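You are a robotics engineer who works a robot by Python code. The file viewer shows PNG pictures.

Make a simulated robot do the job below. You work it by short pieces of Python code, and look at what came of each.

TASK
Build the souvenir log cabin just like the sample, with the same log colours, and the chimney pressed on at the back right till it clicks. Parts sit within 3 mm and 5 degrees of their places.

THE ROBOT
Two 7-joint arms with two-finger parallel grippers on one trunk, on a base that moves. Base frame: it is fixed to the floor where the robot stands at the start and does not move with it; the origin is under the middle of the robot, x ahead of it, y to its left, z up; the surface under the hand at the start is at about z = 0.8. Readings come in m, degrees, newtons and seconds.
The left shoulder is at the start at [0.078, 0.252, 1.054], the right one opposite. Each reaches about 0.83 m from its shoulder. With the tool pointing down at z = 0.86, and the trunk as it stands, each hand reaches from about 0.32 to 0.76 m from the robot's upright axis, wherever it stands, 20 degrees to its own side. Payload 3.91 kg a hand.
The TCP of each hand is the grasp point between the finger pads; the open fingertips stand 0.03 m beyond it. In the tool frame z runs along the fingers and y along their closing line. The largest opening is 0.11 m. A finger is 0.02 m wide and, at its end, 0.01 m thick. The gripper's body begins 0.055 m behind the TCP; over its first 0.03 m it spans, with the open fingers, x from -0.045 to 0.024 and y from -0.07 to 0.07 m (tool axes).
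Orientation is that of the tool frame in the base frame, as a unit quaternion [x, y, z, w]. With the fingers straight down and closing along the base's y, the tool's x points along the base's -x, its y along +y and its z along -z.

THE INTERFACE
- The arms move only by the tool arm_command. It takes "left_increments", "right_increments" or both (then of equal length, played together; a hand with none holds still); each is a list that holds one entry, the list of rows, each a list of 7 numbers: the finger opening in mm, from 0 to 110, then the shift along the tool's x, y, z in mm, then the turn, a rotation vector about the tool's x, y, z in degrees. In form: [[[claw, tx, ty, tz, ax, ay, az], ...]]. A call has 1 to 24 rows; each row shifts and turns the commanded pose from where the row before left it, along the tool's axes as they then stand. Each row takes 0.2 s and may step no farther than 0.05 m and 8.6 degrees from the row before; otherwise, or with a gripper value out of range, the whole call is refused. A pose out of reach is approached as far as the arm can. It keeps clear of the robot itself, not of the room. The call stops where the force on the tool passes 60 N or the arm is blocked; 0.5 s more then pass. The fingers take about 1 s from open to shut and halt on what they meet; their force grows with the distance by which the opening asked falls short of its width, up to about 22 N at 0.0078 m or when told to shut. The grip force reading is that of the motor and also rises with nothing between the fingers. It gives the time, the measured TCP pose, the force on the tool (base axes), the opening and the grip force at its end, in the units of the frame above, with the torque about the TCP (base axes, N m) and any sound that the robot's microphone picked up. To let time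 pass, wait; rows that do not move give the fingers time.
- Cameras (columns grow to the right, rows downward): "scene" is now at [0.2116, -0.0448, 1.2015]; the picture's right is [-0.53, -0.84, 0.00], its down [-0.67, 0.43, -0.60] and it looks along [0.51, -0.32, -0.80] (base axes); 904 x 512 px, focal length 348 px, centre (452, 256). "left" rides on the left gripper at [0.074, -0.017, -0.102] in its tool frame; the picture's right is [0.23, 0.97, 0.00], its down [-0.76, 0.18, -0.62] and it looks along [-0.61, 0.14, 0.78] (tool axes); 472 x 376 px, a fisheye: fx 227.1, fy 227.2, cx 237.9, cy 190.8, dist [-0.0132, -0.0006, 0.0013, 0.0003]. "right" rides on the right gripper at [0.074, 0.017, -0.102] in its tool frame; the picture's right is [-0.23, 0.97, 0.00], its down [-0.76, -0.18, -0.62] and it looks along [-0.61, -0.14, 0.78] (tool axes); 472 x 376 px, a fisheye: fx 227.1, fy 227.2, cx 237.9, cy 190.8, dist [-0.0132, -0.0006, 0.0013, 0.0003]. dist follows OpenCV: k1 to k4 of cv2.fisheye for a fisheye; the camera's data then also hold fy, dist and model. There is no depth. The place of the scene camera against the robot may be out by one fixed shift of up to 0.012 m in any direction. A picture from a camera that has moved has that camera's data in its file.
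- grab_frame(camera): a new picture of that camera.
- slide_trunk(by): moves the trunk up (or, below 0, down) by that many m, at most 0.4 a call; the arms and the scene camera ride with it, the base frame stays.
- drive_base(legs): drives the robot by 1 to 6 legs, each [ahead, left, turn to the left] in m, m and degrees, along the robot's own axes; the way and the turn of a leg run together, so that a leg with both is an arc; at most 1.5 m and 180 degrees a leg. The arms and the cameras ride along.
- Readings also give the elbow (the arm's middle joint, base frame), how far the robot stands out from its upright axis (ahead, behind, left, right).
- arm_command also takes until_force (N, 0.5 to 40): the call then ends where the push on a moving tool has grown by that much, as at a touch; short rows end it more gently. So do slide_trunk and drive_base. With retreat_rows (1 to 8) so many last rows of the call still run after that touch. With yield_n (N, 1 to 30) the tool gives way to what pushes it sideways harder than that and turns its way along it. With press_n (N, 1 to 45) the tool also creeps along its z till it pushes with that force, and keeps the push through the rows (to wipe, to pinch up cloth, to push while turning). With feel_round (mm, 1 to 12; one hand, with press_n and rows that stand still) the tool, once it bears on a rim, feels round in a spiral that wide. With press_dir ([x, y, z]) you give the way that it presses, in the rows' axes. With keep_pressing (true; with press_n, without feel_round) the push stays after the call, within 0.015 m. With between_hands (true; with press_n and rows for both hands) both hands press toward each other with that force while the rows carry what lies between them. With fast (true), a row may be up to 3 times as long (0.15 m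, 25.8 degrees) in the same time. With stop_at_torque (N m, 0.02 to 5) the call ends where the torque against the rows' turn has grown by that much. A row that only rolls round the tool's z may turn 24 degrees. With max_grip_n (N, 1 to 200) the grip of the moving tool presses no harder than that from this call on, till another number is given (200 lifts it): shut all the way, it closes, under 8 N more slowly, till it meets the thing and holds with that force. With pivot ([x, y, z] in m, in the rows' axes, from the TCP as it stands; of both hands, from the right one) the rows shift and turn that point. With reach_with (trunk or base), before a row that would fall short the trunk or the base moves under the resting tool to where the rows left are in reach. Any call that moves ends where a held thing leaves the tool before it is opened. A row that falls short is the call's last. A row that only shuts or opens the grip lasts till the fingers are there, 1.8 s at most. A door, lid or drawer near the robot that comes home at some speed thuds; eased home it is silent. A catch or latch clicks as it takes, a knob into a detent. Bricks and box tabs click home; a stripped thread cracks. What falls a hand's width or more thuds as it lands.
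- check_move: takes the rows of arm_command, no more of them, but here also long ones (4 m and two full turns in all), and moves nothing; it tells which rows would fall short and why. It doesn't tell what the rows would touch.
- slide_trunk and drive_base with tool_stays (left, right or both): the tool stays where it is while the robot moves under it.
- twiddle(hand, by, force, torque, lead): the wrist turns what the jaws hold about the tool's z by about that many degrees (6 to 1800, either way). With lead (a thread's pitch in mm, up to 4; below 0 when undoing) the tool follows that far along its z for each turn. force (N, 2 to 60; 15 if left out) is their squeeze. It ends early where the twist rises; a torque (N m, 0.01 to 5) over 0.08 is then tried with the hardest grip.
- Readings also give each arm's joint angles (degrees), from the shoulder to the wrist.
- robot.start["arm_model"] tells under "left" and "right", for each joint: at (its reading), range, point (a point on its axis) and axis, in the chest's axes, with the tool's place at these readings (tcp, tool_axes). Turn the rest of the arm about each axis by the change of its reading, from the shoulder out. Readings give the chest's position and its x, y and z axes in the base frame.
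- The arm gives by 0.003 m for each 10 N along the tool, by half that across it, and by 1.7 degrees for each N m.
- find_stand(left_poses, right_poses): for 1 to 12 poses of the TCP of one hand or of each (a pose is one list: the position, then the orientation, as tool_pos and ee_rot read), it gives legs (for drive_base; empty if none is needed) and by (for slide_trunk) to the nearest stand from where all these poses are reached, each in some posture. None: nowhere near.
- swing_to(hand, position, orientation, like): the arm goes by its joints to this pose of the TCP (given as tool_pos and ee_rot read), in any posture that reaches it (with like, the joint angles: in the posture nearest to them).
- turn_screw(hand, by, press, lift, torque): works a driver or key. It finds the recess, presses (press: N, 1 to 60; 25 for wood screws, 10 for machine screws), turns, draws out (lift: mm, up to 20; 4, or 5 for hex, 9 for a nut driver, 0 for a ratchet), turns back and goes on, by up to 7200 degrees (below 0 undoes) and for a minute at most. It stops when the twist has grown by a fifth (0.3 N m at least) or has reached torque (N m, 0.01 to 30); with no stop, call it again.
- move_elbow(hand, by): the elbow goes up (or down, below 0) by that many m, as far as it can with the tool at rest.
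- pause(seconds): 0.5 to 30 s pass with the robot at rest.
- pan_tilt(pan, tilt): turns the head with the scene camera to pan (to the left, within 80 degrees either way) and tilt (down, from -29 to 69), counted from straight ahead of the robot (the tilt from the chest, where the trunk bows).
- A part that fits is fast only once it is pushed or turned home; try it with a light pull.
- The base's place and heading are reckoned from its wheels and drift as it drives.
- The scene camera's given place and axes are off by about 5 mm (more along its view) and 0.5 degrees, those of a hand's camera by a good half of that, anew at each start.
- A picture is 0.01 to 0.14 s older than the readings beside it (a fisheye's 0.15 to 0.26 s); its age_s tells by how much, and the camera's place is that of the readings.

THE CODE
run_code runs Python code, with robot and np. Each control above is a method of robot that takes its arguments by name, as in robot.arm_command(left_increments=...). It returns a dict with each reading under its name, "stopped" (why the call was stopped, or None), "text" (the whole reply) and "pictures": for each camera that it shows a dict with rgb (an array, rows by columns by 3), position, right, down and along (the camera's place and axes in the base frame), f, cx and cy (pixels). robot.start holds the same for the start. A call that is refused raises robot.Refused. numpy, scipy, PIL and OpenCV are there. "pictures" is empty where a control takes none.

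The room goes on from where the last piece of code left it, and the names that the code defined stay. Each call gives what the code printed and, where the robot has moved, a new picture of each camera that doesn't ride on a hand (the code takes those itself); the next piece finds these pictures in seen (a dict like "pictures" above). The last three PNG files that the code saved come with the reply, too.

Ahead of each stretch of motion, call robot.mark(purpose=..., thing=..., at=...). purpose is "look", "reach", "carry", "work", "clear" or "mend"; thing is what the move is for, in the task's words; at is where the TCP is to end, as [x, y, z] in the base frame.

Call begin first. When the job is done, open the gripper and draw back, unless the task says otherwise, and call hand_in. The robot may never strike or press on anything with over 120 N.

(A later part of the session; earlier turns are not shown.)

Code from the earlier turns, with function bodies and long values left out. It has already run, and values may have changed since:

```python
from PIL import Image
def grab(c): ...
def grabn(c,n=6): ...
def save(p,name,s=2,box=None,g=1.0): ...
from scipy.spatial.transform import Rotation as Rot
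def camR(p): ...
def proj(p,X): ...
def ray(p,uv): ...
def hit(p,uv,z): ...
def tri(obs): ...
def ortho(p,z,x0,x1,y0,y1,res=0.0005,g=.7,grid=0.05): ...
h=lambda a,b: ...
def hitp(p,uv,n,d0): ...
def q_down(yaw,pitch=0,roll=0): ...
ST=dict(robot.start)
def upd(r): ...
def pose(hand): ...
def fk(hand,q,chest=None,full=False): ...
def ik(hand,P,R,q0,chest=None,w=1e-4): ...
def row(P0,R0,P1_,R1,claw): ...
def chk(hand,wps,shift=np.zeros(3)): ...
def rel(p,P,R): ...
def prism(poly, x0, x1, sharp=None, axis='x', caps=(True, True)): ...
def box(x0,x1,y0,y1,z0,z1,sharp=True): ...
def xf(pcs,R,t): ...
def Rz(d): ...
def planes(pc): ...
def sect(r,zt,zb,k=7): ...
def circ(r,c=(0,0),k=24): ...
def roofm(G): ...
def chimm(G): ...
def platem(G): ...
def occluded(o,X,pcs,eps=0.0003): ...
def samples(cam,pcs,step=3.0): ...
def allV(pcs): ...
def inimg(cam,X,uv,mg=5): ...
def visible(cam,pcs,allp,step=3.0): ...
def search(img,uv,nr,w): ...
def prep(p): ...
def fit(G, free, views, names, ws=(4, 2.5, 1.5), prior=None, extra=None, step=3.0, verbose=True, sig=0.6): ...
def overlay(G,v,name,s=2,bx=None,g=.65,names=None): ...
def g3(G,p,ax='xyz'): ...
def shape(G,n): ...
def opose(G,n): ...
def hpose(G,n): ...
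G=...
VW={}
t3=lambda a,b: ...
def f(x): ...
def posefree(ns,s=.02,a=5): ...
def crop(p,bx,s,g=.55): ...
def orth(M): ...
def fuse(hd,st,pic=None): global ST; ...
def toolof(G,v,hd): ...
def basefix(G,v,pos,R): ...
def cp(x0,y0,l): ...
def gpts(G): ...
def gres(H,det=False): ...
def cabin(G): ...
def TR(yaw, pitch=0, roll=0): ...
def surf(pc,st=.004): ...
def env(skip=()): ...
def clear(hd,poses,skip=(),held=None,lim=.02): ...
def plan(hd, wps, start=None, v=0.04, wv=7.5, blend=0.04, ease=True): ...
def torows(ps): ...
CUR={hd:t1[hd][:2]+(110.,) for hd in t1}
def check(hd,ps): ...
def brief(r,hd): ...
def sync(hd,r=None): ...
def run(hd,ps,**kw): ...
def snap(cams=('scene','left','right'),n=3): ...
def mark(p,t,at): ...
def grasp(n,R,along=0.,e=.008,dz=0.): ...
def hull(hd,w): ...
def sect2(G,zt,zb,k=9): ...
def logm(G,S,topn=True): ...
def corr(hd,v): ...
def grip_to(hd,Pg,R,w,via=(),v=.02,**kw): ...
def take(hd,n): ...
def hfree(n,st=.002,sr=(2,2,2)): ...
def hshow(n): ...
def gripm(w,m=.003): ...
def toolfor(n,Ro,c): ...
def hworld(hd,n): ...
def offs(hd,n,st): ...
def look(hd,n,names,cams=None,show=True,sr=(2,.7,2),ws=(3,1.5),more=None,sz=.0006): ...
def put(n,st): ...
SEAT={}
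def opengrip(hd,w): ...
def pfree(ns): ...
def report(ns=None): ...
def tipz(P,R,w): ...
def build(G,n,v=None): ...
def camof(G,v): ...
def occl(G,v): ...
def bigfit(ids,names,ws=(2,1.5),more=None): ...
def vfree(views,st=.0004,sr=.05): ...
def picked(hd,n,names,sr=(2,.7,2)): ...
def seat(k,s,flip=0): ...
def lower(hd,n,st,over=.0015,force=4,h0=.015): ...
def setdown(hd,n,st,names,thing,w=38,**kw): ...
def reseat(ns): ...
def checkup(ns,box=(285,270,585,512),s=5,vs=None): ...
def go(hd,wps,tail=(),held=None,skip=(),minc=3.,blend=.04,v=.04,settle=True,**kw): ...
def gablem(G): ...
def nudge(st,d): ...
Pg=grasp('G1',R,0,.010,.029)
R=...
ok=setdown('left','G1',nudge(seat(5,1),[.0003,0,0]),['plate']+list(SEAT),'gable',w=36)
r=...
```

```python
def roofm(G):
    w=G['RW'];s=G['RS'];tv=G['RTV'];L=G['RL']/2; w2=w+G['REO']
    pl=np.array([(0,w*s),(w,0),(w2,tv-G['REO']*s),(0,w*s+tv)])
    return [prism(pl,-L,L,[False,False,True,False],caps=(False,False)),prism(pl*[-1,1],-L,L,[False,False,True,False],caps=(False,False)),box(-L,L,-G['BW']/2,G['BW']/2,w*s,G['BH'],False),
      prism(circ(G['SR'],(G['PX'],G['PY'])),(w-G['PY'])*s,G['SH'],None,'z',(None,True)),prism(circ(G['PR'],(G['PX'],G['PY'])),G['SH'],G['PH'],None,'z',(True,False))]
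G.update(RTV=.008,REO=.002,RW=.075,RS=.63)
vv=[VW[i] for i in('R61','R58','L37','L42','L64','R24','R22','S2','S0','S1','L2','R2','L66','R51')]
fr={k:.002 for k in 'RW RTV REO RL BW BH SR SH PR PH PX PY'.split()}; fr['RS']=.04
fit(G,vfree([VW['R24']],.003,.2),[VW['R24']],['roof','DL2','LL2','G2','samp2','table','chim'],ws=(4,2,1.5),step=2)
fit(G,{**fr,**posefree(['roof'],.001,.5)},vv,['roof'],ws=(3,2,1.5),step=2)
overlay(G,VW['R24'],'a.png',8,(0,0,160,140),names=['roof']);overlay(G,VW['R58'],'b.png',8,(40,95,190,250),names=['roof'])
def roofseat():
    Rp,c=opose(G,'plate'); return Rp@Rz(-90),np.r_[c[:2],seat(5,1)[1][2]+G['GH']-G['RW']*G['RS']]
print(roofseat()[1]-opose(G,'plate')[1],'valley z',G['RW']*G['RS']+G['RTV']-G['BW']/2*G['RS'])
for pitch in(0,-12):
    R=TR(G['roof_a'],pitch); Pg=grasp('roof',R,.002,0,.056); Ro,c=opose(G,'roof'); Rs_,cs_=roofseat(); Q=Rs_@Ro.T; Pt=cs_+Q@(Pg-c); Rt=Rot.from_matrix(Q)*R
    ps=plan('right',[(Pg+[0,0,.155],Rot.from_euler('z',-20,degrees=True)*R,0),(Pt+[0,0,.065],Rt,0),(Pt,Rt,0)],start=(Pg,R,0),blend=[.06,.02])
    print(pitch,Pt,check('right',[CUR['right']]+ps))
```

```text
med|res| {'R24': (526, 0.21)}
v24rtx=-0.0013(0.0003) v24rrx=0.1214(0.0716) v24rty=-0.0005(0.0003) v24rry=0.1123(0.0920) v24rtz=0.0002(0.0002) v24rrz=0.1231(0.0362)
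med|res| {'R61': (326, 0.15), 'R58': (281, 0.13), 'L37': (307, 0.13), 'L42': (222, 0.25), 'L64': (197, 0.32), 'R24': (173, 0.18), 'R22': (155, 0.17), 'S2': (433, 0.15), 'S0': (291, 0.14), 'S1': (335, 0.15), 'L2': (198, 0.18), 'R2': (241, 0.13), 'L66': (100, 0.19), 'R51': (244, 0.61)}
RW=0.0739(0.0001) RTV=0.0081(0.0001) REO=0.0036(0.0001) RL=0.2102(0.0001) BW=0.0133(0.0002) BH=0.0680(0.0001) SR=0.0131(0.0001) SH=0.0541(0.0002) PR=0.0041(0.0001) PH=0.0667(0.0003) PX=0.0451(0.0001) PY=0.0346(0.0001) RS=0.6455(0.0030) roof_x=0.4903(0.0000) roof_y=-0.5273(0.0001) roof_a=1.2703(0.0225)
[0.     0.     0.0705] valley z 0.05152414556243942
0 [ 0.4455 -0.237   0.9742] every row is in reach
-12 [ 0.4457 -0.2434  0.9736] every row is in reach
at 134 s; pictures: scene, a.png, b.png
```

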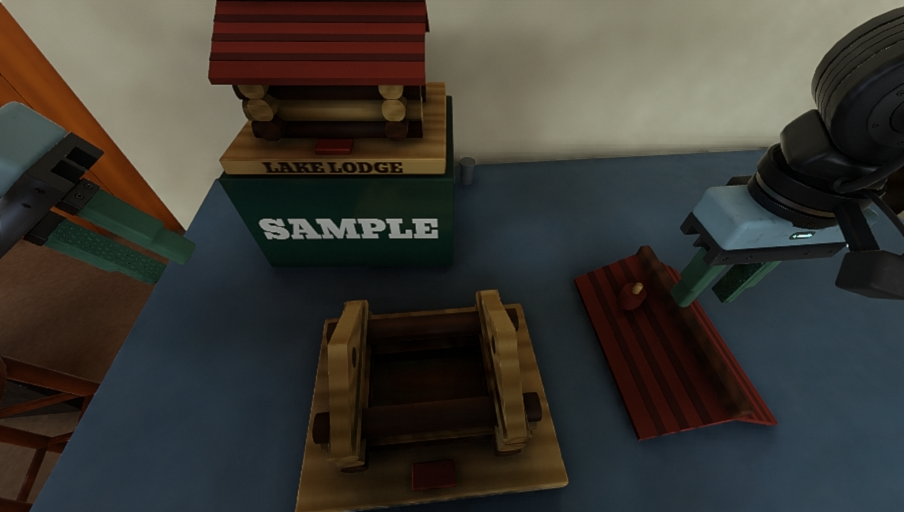

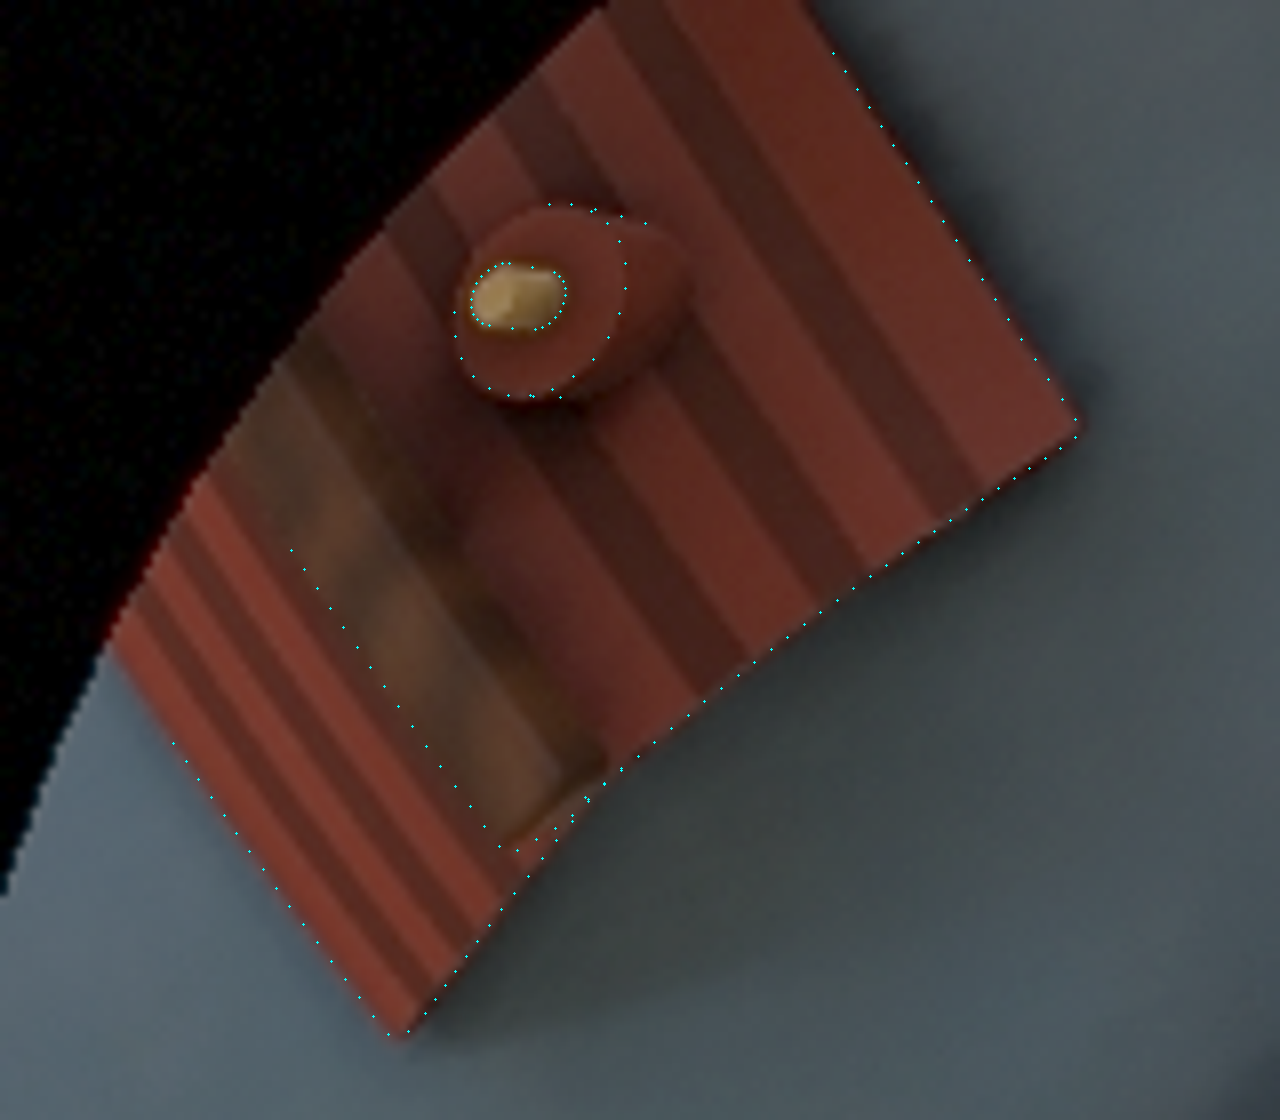

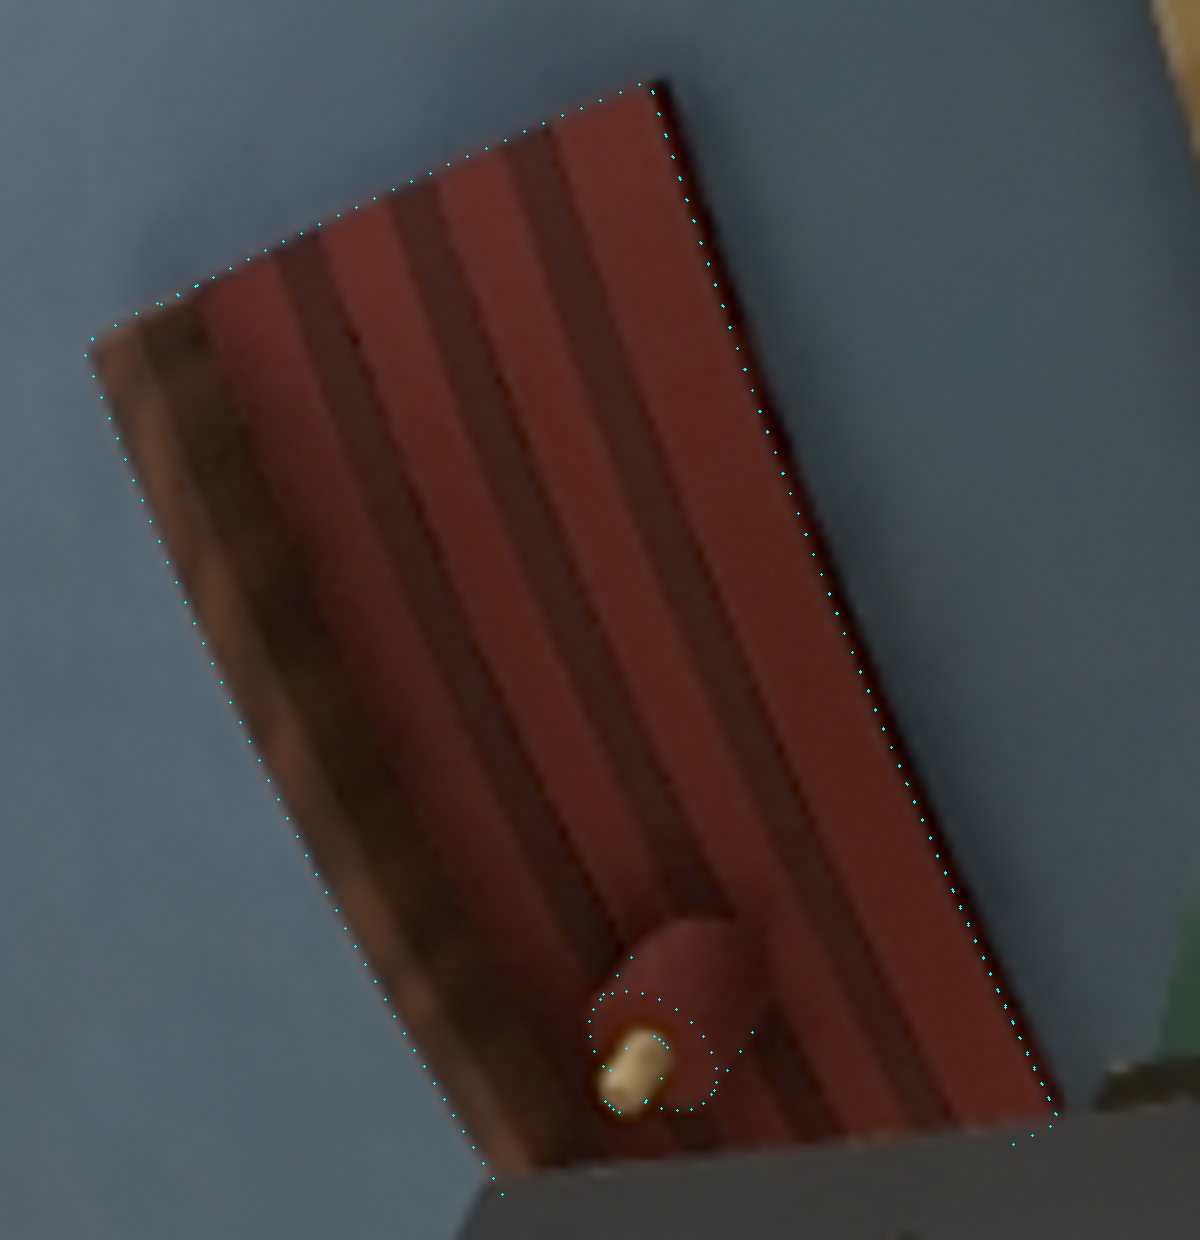

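```python
G.update(REO=0.,RW=.0775,RTV=.0058); fr['REO']=.0005
fit(G,{**fr,**posefree(['roof'],.001,.5)},vv,['roof'],ws=(1.5,1.5),step=2); print(roofseat()[1]-opose(G,'plate')[1])
sync('right'); vs=look('right',None,['roof','plate','table']+list(SEAT),show=False)
R=TR(G['roof_a']); Pg=grasp('roof',R,.002,0,.0555)
mark('reach','roof',Pg)
r=grip_to('right',Pg,R,32); vs=picked('right','roof',['roof','plate','table']+list(SEAT),sr=(1,.7,1))
if .009<ST['right_gripper_width']<.018 and not r['stopped']:
    st=roofseat(); Pt,Rt=toolfor('roof',*st); P,R,_=CUR['right']
    mark('carry','roof',Pt)
    r=go('right',[(P+[0,0,.025],R,0),(P+[-.01,.02,.16],Rot.from_euler('z',-30,degrees=True)*R,0),(Pt+[0,0,.07],Rt,0),(Pt+[0,0,.028],Rt,0)],tail=[(Pt,Rt,0)],held='hroof',blend=[.012,.06,.02],v=.033)
    if r:
        vs=look('right','roof',['plate','table','ped']+list(SEAT),cams=('right','scene','left'),sr=(2,2,1)); offs('right','roof',st)
        overlay(G,vs[2],'a.png',6,(0,0,280,130),names=['hroof']+list(SEAT))
```

```text
med|res| {'R61': (327, 0.15), 'R58': (281, 0.17), 'L37': (310, 0.21), 'L42': (227, 0.23), 'L64': (199, 0.28), 'R24': (199, 0.17), 'R22': (155, 0.36), 'S2': (519, 0.14), 'S0': (296, 0.11), 'S1': (336, 0.14), 'L2': (249, 0.18), 'R2': (243, 0.13), 'L66': (100, 0.17), 'R51': (288, 0.39)}
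RW=0.0771(0.0001) RTV=0.0062(0.0001) REO=0.0003(0.0001) RL=0.2107(0.0001) BW=0.0135(0.0002) BH=0.0680(0.0001) SR=0.0131(0.0001) SH=0.0541(0.0002) PR=0.0040(0.0001) PH=0.0667(0.0003) PX=0.0450(0.0001) PY=0.0345(0.0001) RS=0.6252(0.0025) roof_x=0.4903(0.0000) roof_y=-0.5272(0.0001) roof_a=1.2441(0.0211)
[0.   0.   0.07]
views ['R67']
med|res| {'R67': (626, 0.2)}
v67rtx=-0.0006(0.0002) v67rrx=0.0035(0.0336) v67rty=-0.0005(0.0001) v67rry=0.0040(0.0737) v67rtz=-0.0005(0.0001) v67rrz=-0.1096(0.0290)
t 136.4 stop None pos [0.4924, -0.5266, 0.8837] F [0.6, 0.2, 0.0] M [-0.01, 0.0, 0.04] w 0.0135 g 21.6 q [119.6, 67.3, -82.8, 127.8, -88.2, 94.1, -120.7] chest [0.1425, -0.2328, 1.0647] right joints allow a turn about the tool's z of: [290.0, -50.0]
   err mm [0.5 0.4 0.3] deg [ 0.   -0.01  0.05] spread [[-0.2, -0.8, -0.5], [-0.4, 0.1, 0.7], [0.2, 0.3, 0.0]]
views ['R68']
med|res| {'R68': (360, 0.11)}
hroof_tx=-0.0000(0.0001) hroof_ty=-0.0001(0.0000) hroof_tz=0.0001(0.0001) hroof_rx=-0.0987(0.0489) hroof_ry=0.0196(0.0952) hroof_rz=-0.0194(0.0409)
in hand mm [ 1.87 -0.26 85.91] axes x [-1.     0.001  0.001] z [-0.001  0.002 -1.   ]
17 {'table': (13.6, 'held', 0), 'G2p': (16.5, 'held', 16), 'G1p': (19.2, 'held', 16)} every row is in reach
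t 140.5 stop None pos [0.4439, -0.2373, 1.0017] F [-0.6, 0.9, -1.7] M [-0.02, -0.01, 0.02] w 0.0135 g 22.3 q [148.1, 15.7, -89.8, 113.3, -64.6, 87.0, 5.2] chest [0.1426, -0.2328, 1.0647] right joints allow a turn about the tool's z of: [180.0, -180.0]
   err mm [-1.5  0.9  0.7] deg [-0.07  0.24  0.44] spread [[1.4, -1.2, -0.7], [-0.2, -1.3, -0.2], [-0.6, 0.9, 0.4]]
views ['R69', 'S69', 'L69']
med|res| {'R69': (508, 0.19), 'S69': (1161, 0.27), 'L69': (626, 0.21)}
v69rtx=0.0016(0.0001) v69rrx=-0.3113(0.0776) v69rty=0.0018(0.0002) v69rry=0.0677(0.0505) v69rtz=-0.0002(0.0001) v69rrz=-0.3702(0.0433) vS69tx=-0.0003(0.0002) vS69rx=0.0318(0.0137) vS69ty=-0.0004(0.0001) vS69ry=-0.0230(0.0298) vS69tz=0.0001(0.0002) vS69rz=0.0414(0.0215) v69ltx=-0.0001(0.0002) v69lrx=0.0143(0.0439) v69lty=0.0016(0.0002) v69lry=-0.0751(0.0585) v69ltz=-0.0006(0.0002) v69lrz=-0.1949(0.0560) hroof_tx=0.0001(0.0001) hroof_ty=-0.0000(0.0000) hroof_tz=0.0004(0.0001) hroof_rx=0.0305(0.0494) hroof_ry=0.0072(0.0760) hroof_rz=0.0135(0.0375)
in hand mm [ 2.   -0.22 86.16] axes x [-1.     0.002  0.001] z [-0.001 -0.    -1.   ]
part - seat mm [-0.31  2.26 28.32] deg [-0.39  0.18  0.1 ]
at 141 s; pictures: scene, b.png, a.png
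```

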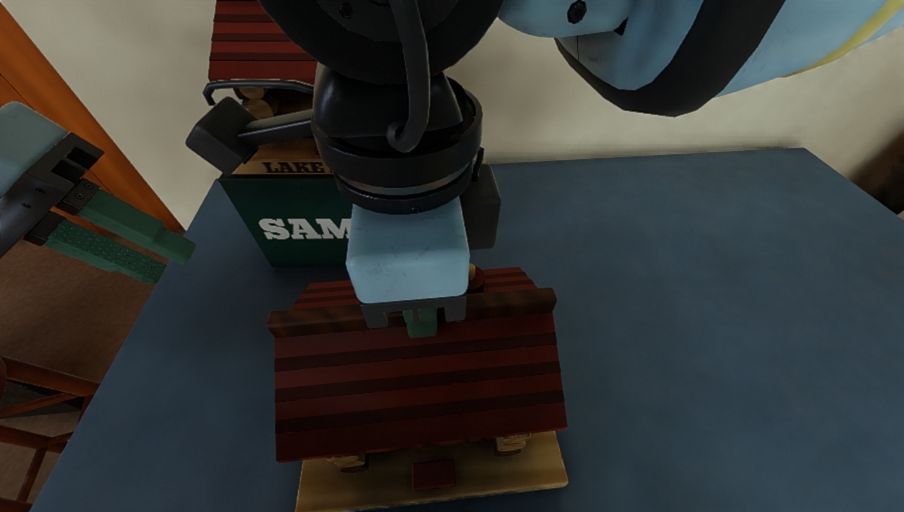

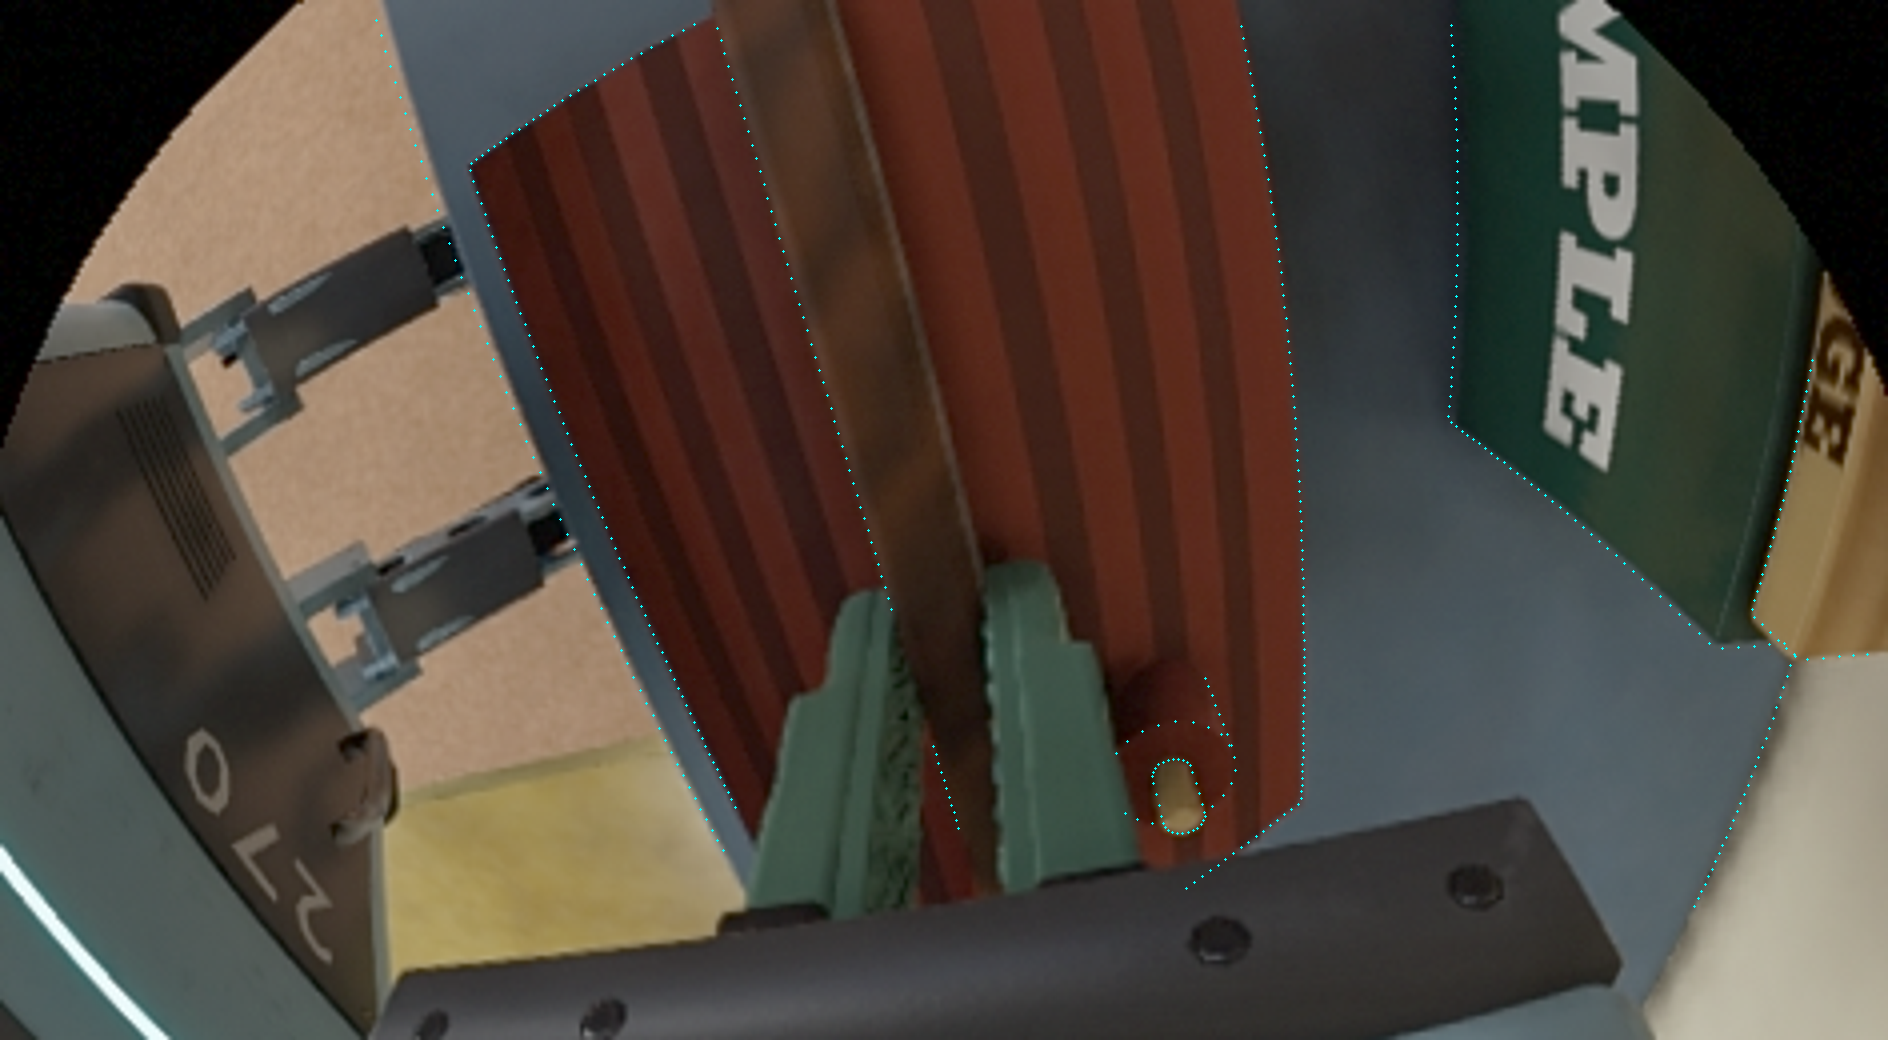

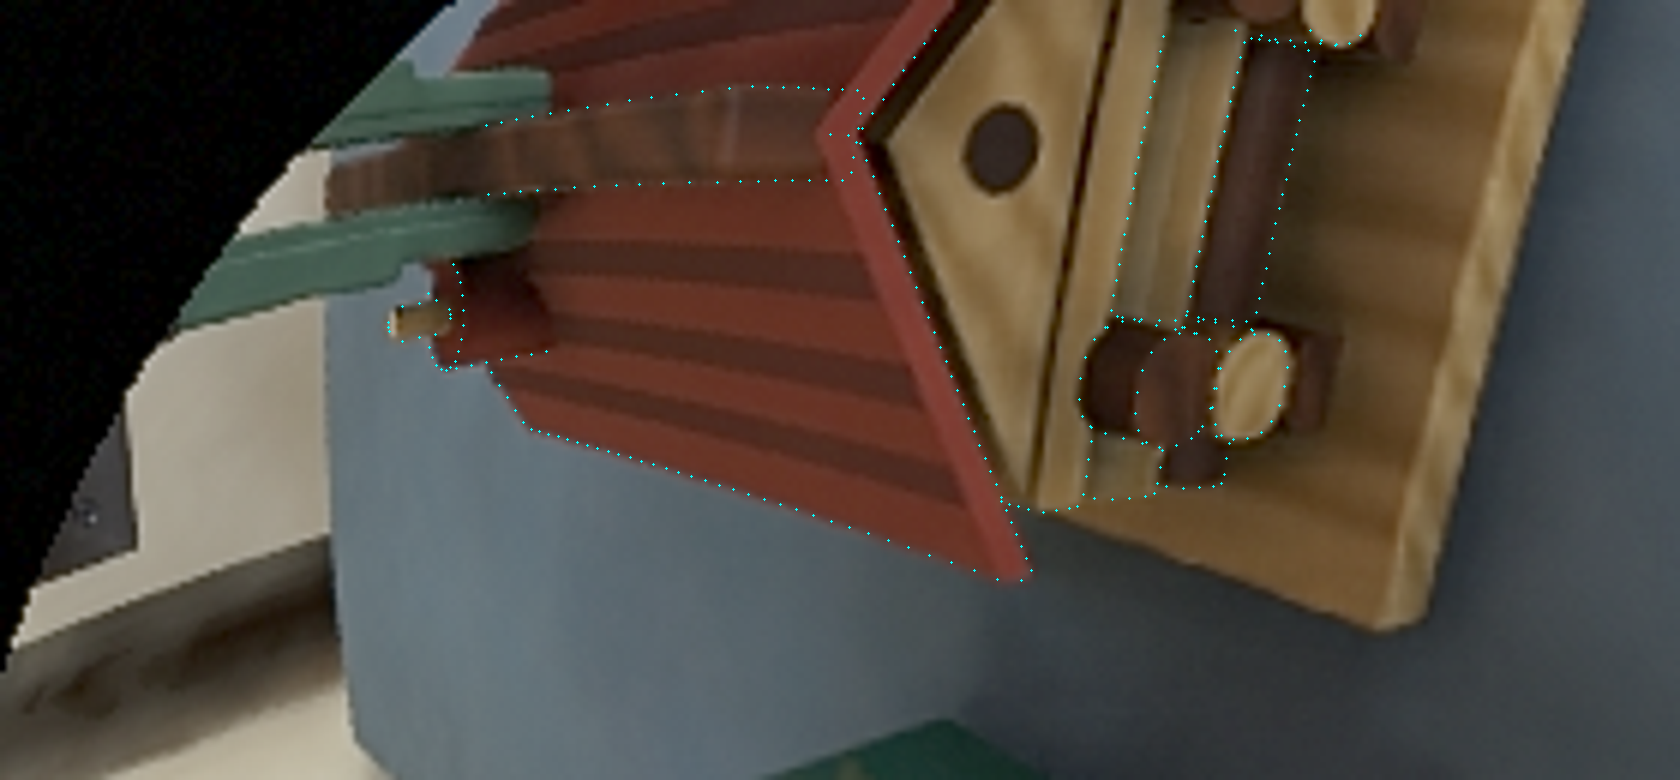

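```python
G['PDF']=.106
st=nudge(roofseat(),[.0006,-.0002,0]); Pt,Rt=toolfor('roof',*st)
r=run('right',[CUR['right']]+[(Pt+[0,0,z],Rt,0.) for z in(.023,.018,.013,.009,.006,.0035,.0015,0,-.001,-.002)],until_force=4)
if not r['stopped']: upd(robot.pause(seconds=.5))
vs=look('right','roof',['plate','table','ped']+list(SEAT),cams=('right','scene','left'),sr=(2,2,1),show=False); offs('right','roof',roofseat())
overlay(G,vs[2],'a.png',6,(0,0,280,130),names=['hroof']+list(SEAT));
```

```text
t 143.1 stop stopped in row 10 (right hand): the force on the tool changed by as much as was asked; the commanded pose now lies on the row's line, as far along as the tool got pos [0.4445, -0.24, 0.9756] F [0.0, 0.0, -1.7] M [0.0, 0.04, -0.02] w 0.0135 g 22.5 q [145.8, 16.3, -91.8, 115.9, -68.2, 84.6, 6.9] chest [0.1426, -0.2328, 1.0647] right joints allow a turn about the tool's z of: [180.0, -180.0] stopped in row 10 (right hand): the force on the tool changed by as much as was asked; the commanded pose now lies on the row's line, as far along as the tool got
   err mm [-0.6 -2.8  4. ] deg [ 0.3  -0.26  0.11] spread [[0.0, -0.4, -0.6], [-1.3, -0.0, 0.2], [0.3, 0.2, 0.2]]
views ['R70', 'S70', 'L70']
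med|res| {'R70': (510, 0.14), 'S70': (964, 0.26), 'L70': (629, 0.18)}
v70rtx=0.0007(0.0001) v70rrx=-0.1085(0.0687) v70rty=0.0024(0.0002) v70rry=0.1592(0.0534) v70rtz=-0.0007(0.0001) v70rrz=-0.1702(0.0336) vS70tx=-0.0001(0.0002) vS70rx=0.0059(0.0142) vS70ty=-0.0002(0.0001) vS70ry=0.0091(0.0316) vS70tz=0.0002(0.0002) vS70rz=0.0971(0.0185) v70ltx=-0.0003(0.0002) v70lrx=0.0311(0.0430) v70lty=0.0016(0.0002) v70lry=-0.0647(0.0609) v70ltz=-0.0006(0.0002) v70lrz=-0.0884(0.0454) hroof_tx=-0.0000(0.0001) hroof_ty=-0.0001(0.0000) hroof_tz=0.0003(0.0001) hroof_rx=0.0144(0.0470) hroof_ry=0.0104(0.0733) hroof_rz=-0.0453(0.0342)
in hand mm [ 1.91 -0.27 86.07] axes x [-1.     0.001  0.001] z [-0.001  0.    -1.   ]
part - seat mm [ 0.8  -0.37  1.38] deg [ 0.2  -0.08 -0.12]
at 143 s; pictures: scene, a.png
```

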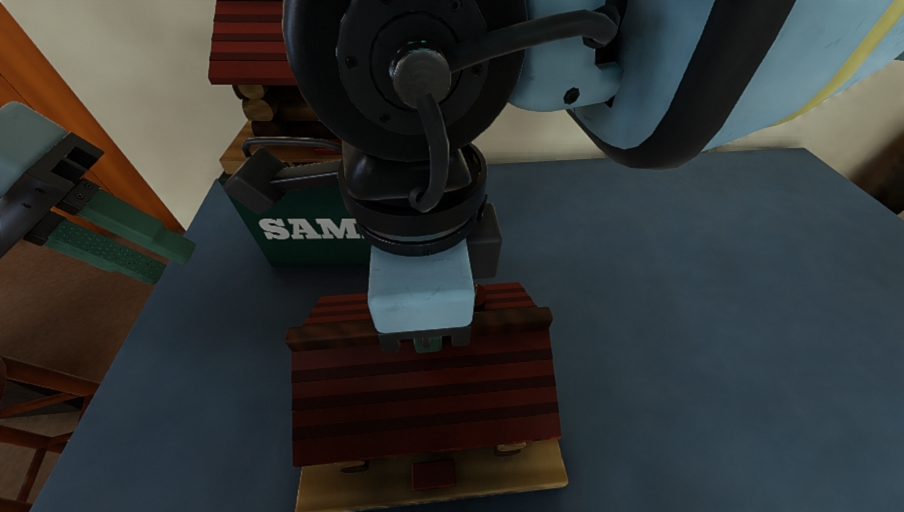

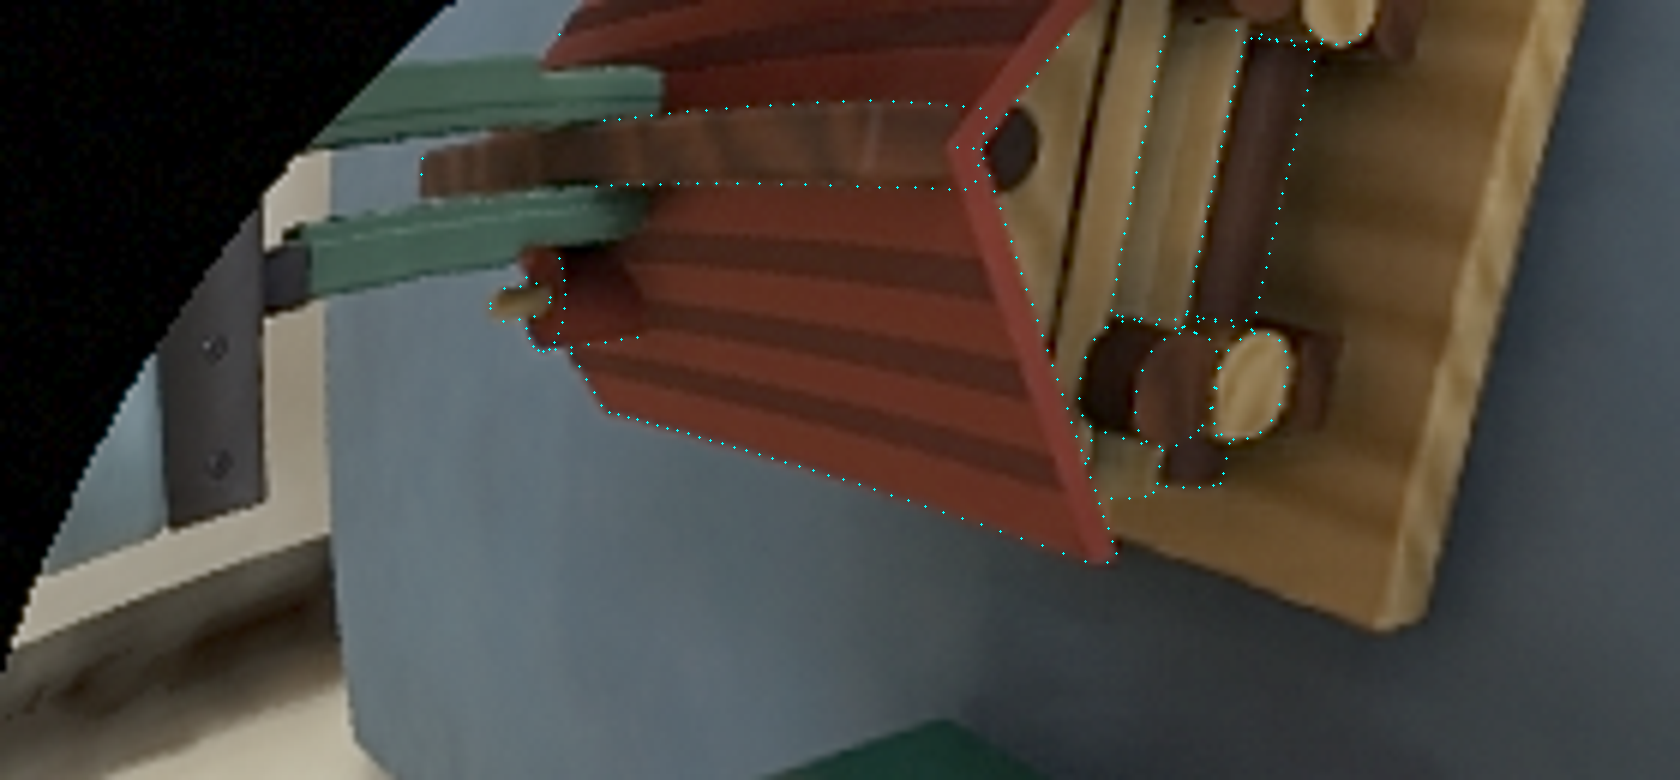

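```python
mark('clear','roof',CUR['right'][0]+[0,0,.05]); opengrip('right',32); sync('right'); put('roof',roofseat())
G['CC']=.005
vv2=[VW[i] for i in('R24','R56','S2','S11','S24','S34','S60','S66')]
fit(G,{'chim_x':.002,'chim_y':.002,'CR':.001,'CR2':.001,'CH':.003},vv2,['chim'],ws=(2,1.5),step=1.5)
a=overlay(G,VW['R24'],None,14,(275,130,335,185),names=['chim','ped']); b=overlay(G,VW['S66'],None,14,(437,145,497,200),names=['chim','ped']); Image.fromarray(np.concatenate([a,b],1)).save('a.png')
for yaw in(-95,-105,-115,-125):
    for pitch in(-40,-50,-60):
        R=TR(yaw,pitch); Pg=grasp('chim',R,0,.007,.024); q,e=ik('right',Pg,R,[100,15,-60,40,-110,70,-30])
        print(yaw,pitch,clear('right',[(Pg,R,35)]),q.round(0),round(e,4))
```

```text
t 143.7 stop None pos [0.4446, -0.24, 0.9757] F [-0.2, 0.2, -0.4] M [0.04, 0.0, 0.0] w 0.0319 g 0.1 q [145.8, 16.3, -91.8, 115.8, -68.2, 84.6, 6.9] chest [0.1426, -0.2328, 1.0647] right joints allow a turn about the tool's z of: [180.0, -180.0]
med|res| {'R24': (32, 0.2), 'R56': (29, 0.67), 'S2': (54, 0.13), 'S11': (52, 0.14), 'S24': (54, 0.3), 'S34': (51, 0.17), 'S60': (56, 0.25), 'S66': (54, 0.22)}
chim_x=0.8376(0.0004) chim_y=-0.3160(0.0001) CR=0.0121(0.0002) CR2=0.0134(0.0002) CH=0.0429(0.0004)
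-95 -40 {'table': (12.5, 'tip', 0), 'ped': (15.3, 'tip', 0), 'chim': (4.2, 'tip', 0), 'wall': (3.6, 'rail', 0)} [113.   1. -49.  11. -92.  77. -82.] 0.0199
-95 -50 {'table': (12.2, 'tip', 0), 'ped': (15.6, 'tip', 0), 'chim': (4.2, 'tip', 0), 'wall': (5.0, 'rail', 0)} [111.   3. -45.  11. -86.  76. -87.] 0.02
-95 -60 {'table': (12.3, 'tip', 0), 'ped': (16.3, 'tip', 0), 'chim': (4.2, 'tip', 0), 'wall': (6.2, 'rail', 0)} [108.   5. -41.  11. -79.  76. -92.] 0.0225
-105 -40 {'table': (12.5, 'tip', 0), 'ped': (11.3, 'tip', 0), 'chim': (4.2, 'tip', 0), 'wall': (10.8, 'rail', 0)} [113.   1. -50.  11. -93.  73. -74.] 0.0029
-105 -50 {'table': (12.2, 'tip', 0), 'ped': (11.6, 'tip', 0), 'chim': (4.3, 'tip', 0), 'wall': (14.4, 'rail', 0)} [109.   4. -41.  14. -91.  72. -78.] 0.0
-105 -60 {'table': (12.3, 'tip', 0), 'ped': (12.2, 'tip', 0), 'chim': (4.1, 'tip', 0), 'wall': (17.5, 'rail', 0)} [105.   5. -35.  15. -85.  71. -85.] 0.0
-115 -40 {'table': (12.5, 'tip', 0), 'ped': (7.8, 'tip', 0), 'chim': (4.2, 'tip', 0), 'wall': (19.4, 'rail', 0)} [ 105.   10.  -51.   38. -100.   69.  -50.] 0.0
-115 -50 {'table': (12.2, 'tip', 0), 'ped': (8.1, 'tip', 0), 'chim': (4.2, 'tip', 0)} [ 99.  13. -46.  44. -95.  63. -54.] 0.0
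-115 -60 {'table': (12.3, 'tip', 0), 'ped': (8.7, 'tip', 0), 'chim': (4.2, 'tip', 0)} [ 96.  16. -46.  46. -84.  57. -61.] 0.0
-125 -40 {'table': (12.5, 'tip', 0), 'ped': (4.9, 'tip', 0), 'chim': (4.2, 'tip', 0)} [ 102.   14.  -53.   50. -106.   64.  -32.] 0.0
-125 -50 {'table': (12.2, 'tip', 0), 'ped': (5.1, 'tip', 0), 'chim': (4.2, 'tip', 0)} [  96.   18.  -49.   56. -103.   56.  -35.] 0.0
-125 -60 {'table': (12.3, 'tip', 0), 'ped': (5.7, 'tip', 0), 'chim': (4.2, 'tip', 0)} [ 90.  19. -43.  60. -98.  49. -42.] 0.0
at 144 s; pictures: scene, a.png
```

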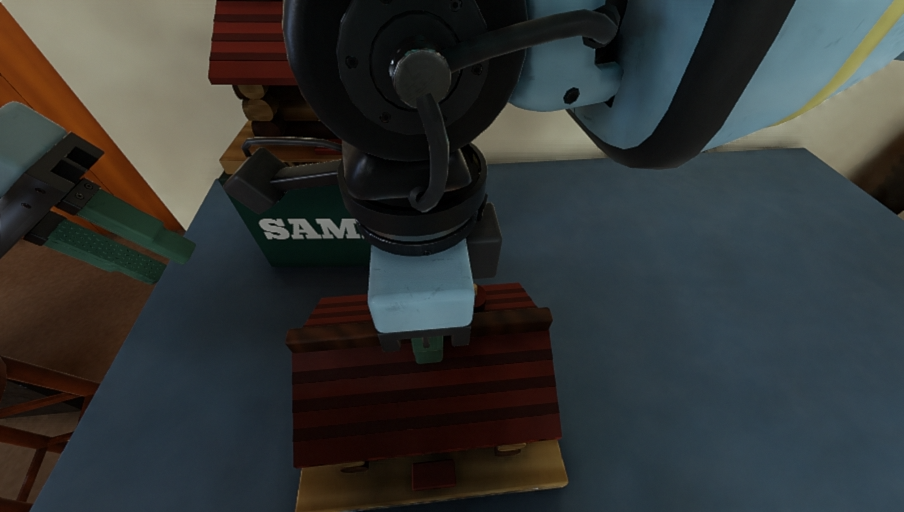

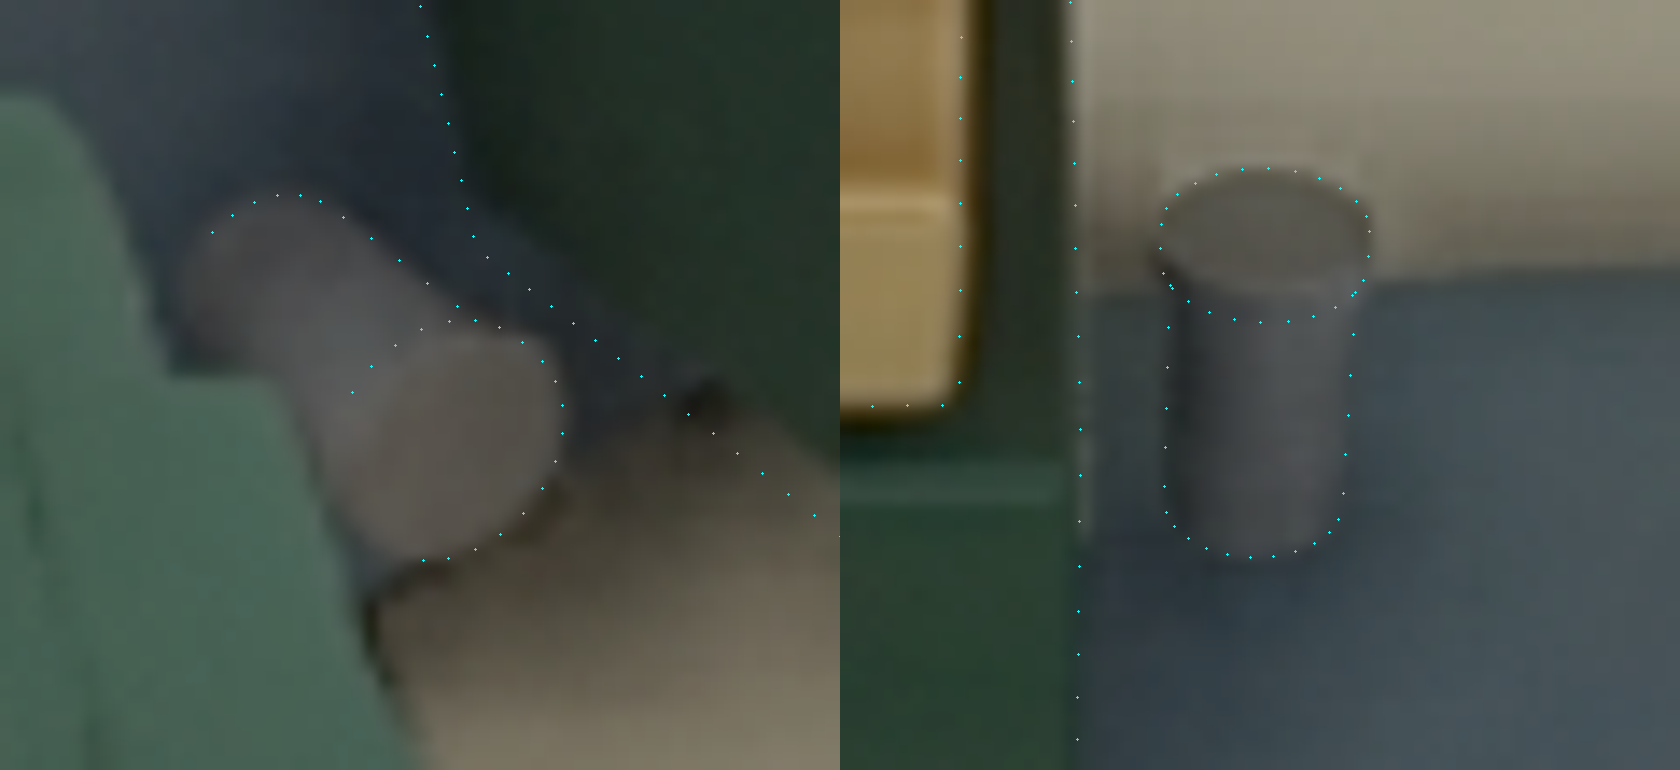

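```python
RC=TR(-114,-50); Pg=grasp('chim',RC,0,.007,.020); back=RC.apply([0,0,-1])
def chimseat(a=0):
    R,c=opose(G,'roofp'); return R@Rz(a-G['roofp_a']),c+R@[G['PX'],G['PY'],G['SH']]
for a in(0,24,45,60):
    Q,c=chimseat(a); Pt=c+Q@(Pg-opose(G,'chim')[1]); Rt=Rot.from_matrix(Q)*RC
    print(a,clear('right',[(Pt,Rt,34)]),check('right',[CUR['right'],(Pt+[0,0,.04],Rt,34),(Pt,Rt,34)]),ik('right',Pt,Rt,[110,30,-70,110,-80,70,-10])[0].round(0))
P,R0,_=CUR['right']
mark('reach','chimney',Pg)
r=go('right',[(P+[0,0,.05],R0,32),([.56,-.43,1.0],TR(-98,-25),36),(Pg+back*.11,RC,36),(Pg+back*.04,RC,36)],tail=[(Pg,RC,36)],blend=[.022,.1,.04])
if r:
    vs=look('right',None,['chim','ped','table'],cams=('right','scene','left'))
    fit(G,{**vfree(vs[1:],.001,.1),**pfree(['roofp']),'roofp_r':2},vs[1:],['plate','table']+list(SEAT),ws=(2,1.5),step=2,verbose=False); report(['roofp'])
    overlay(G,vs[1],'a.png',5,(270,260,585,512),names=['roofp'])
```

```text
0 {'roofp': (1.3, 'tip', 0)} every row is in reach [ 104.   49.  -59.  142. -106.   64.   27.]
24 {'roofp': (1.5, 'tip', 0), 'G2p': (17.4, 'tip', 0)} every row is in reach [105.  49. -61. 130. -78.  60. -13.]
45 {'roofp': (3.3, 'tip', 0), 'G2p': (17.9, 'tip', 0)} every row is in reach [102.  42. -57. 117. -64.  74. -39.]
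60 {'roofp': (4.8, 'tip', 0), 'G2p': (19.5, 'tip', 0)} every row is in reach [102.  35. -56. 108. -58.  86. -52.]
17 {'roofp': (8.7, 'tip', 0), 'chim': (13.0, 'tip', 16)} every row is in reach
t 147.8 stop None pos [0.8171, -0.3584, 0.8565] F [-0.1, -0.1, -0.2] M [0.0, 0.02, 0.01] w 0.0348 g 0.1 q [110.7, 24.7, -78.3, 50.6, -63.6, 53.3, -55.2] chest [0.1425, -0.2327, 1.0649] right joints allow a turn about the tool's z of: [260.0, -120.0]
   err mm [-0.1  2.  -0.9] deg [ 0.08 -0.08  0.26] spread [[0.4, -1.0, -0.3], [-0.6, 0.0, -0.1], [-0.0, 0.4, 0.2]]
views ['R71', 'S71', 'L71']
med|res| {'R71': (139, 0.73), 'S71': (451, 0.14), 'L71': (170, 0.12)}
v71rtx=0.0021(0.0002) v71rrx=-0.0774(0.1450) v71rty=-0.0008(0.0005) v71rry=-0.0318(0.1381) v71rtz=-0.0008(0.0007) v71rrz=0.0561(0.1385) vS71tx=-0.0006(0.0003) vS71rx=-0.0170(0.0173) vS71ty=-0.0002(0.0003) vS71ry=0.0436(0.0434) vS71tz=0.0008(0.0003) vS71rz=0.0712(0.0367) v71ltx=-0.0006(0.0005) v71lrx=0.0315(0.0527) v71lty=0.0012(0.0003) v71lry=0.0113(0.1060) v71ltz=-0.0002(0.0003) v71lrz=-0.0197(0.0868)
roofp off mm [ 0.7 -0.5  0.9] deg [ 0.  -0.4  0.2]
at 148 s; pictures: scene, b.png, a.png
```

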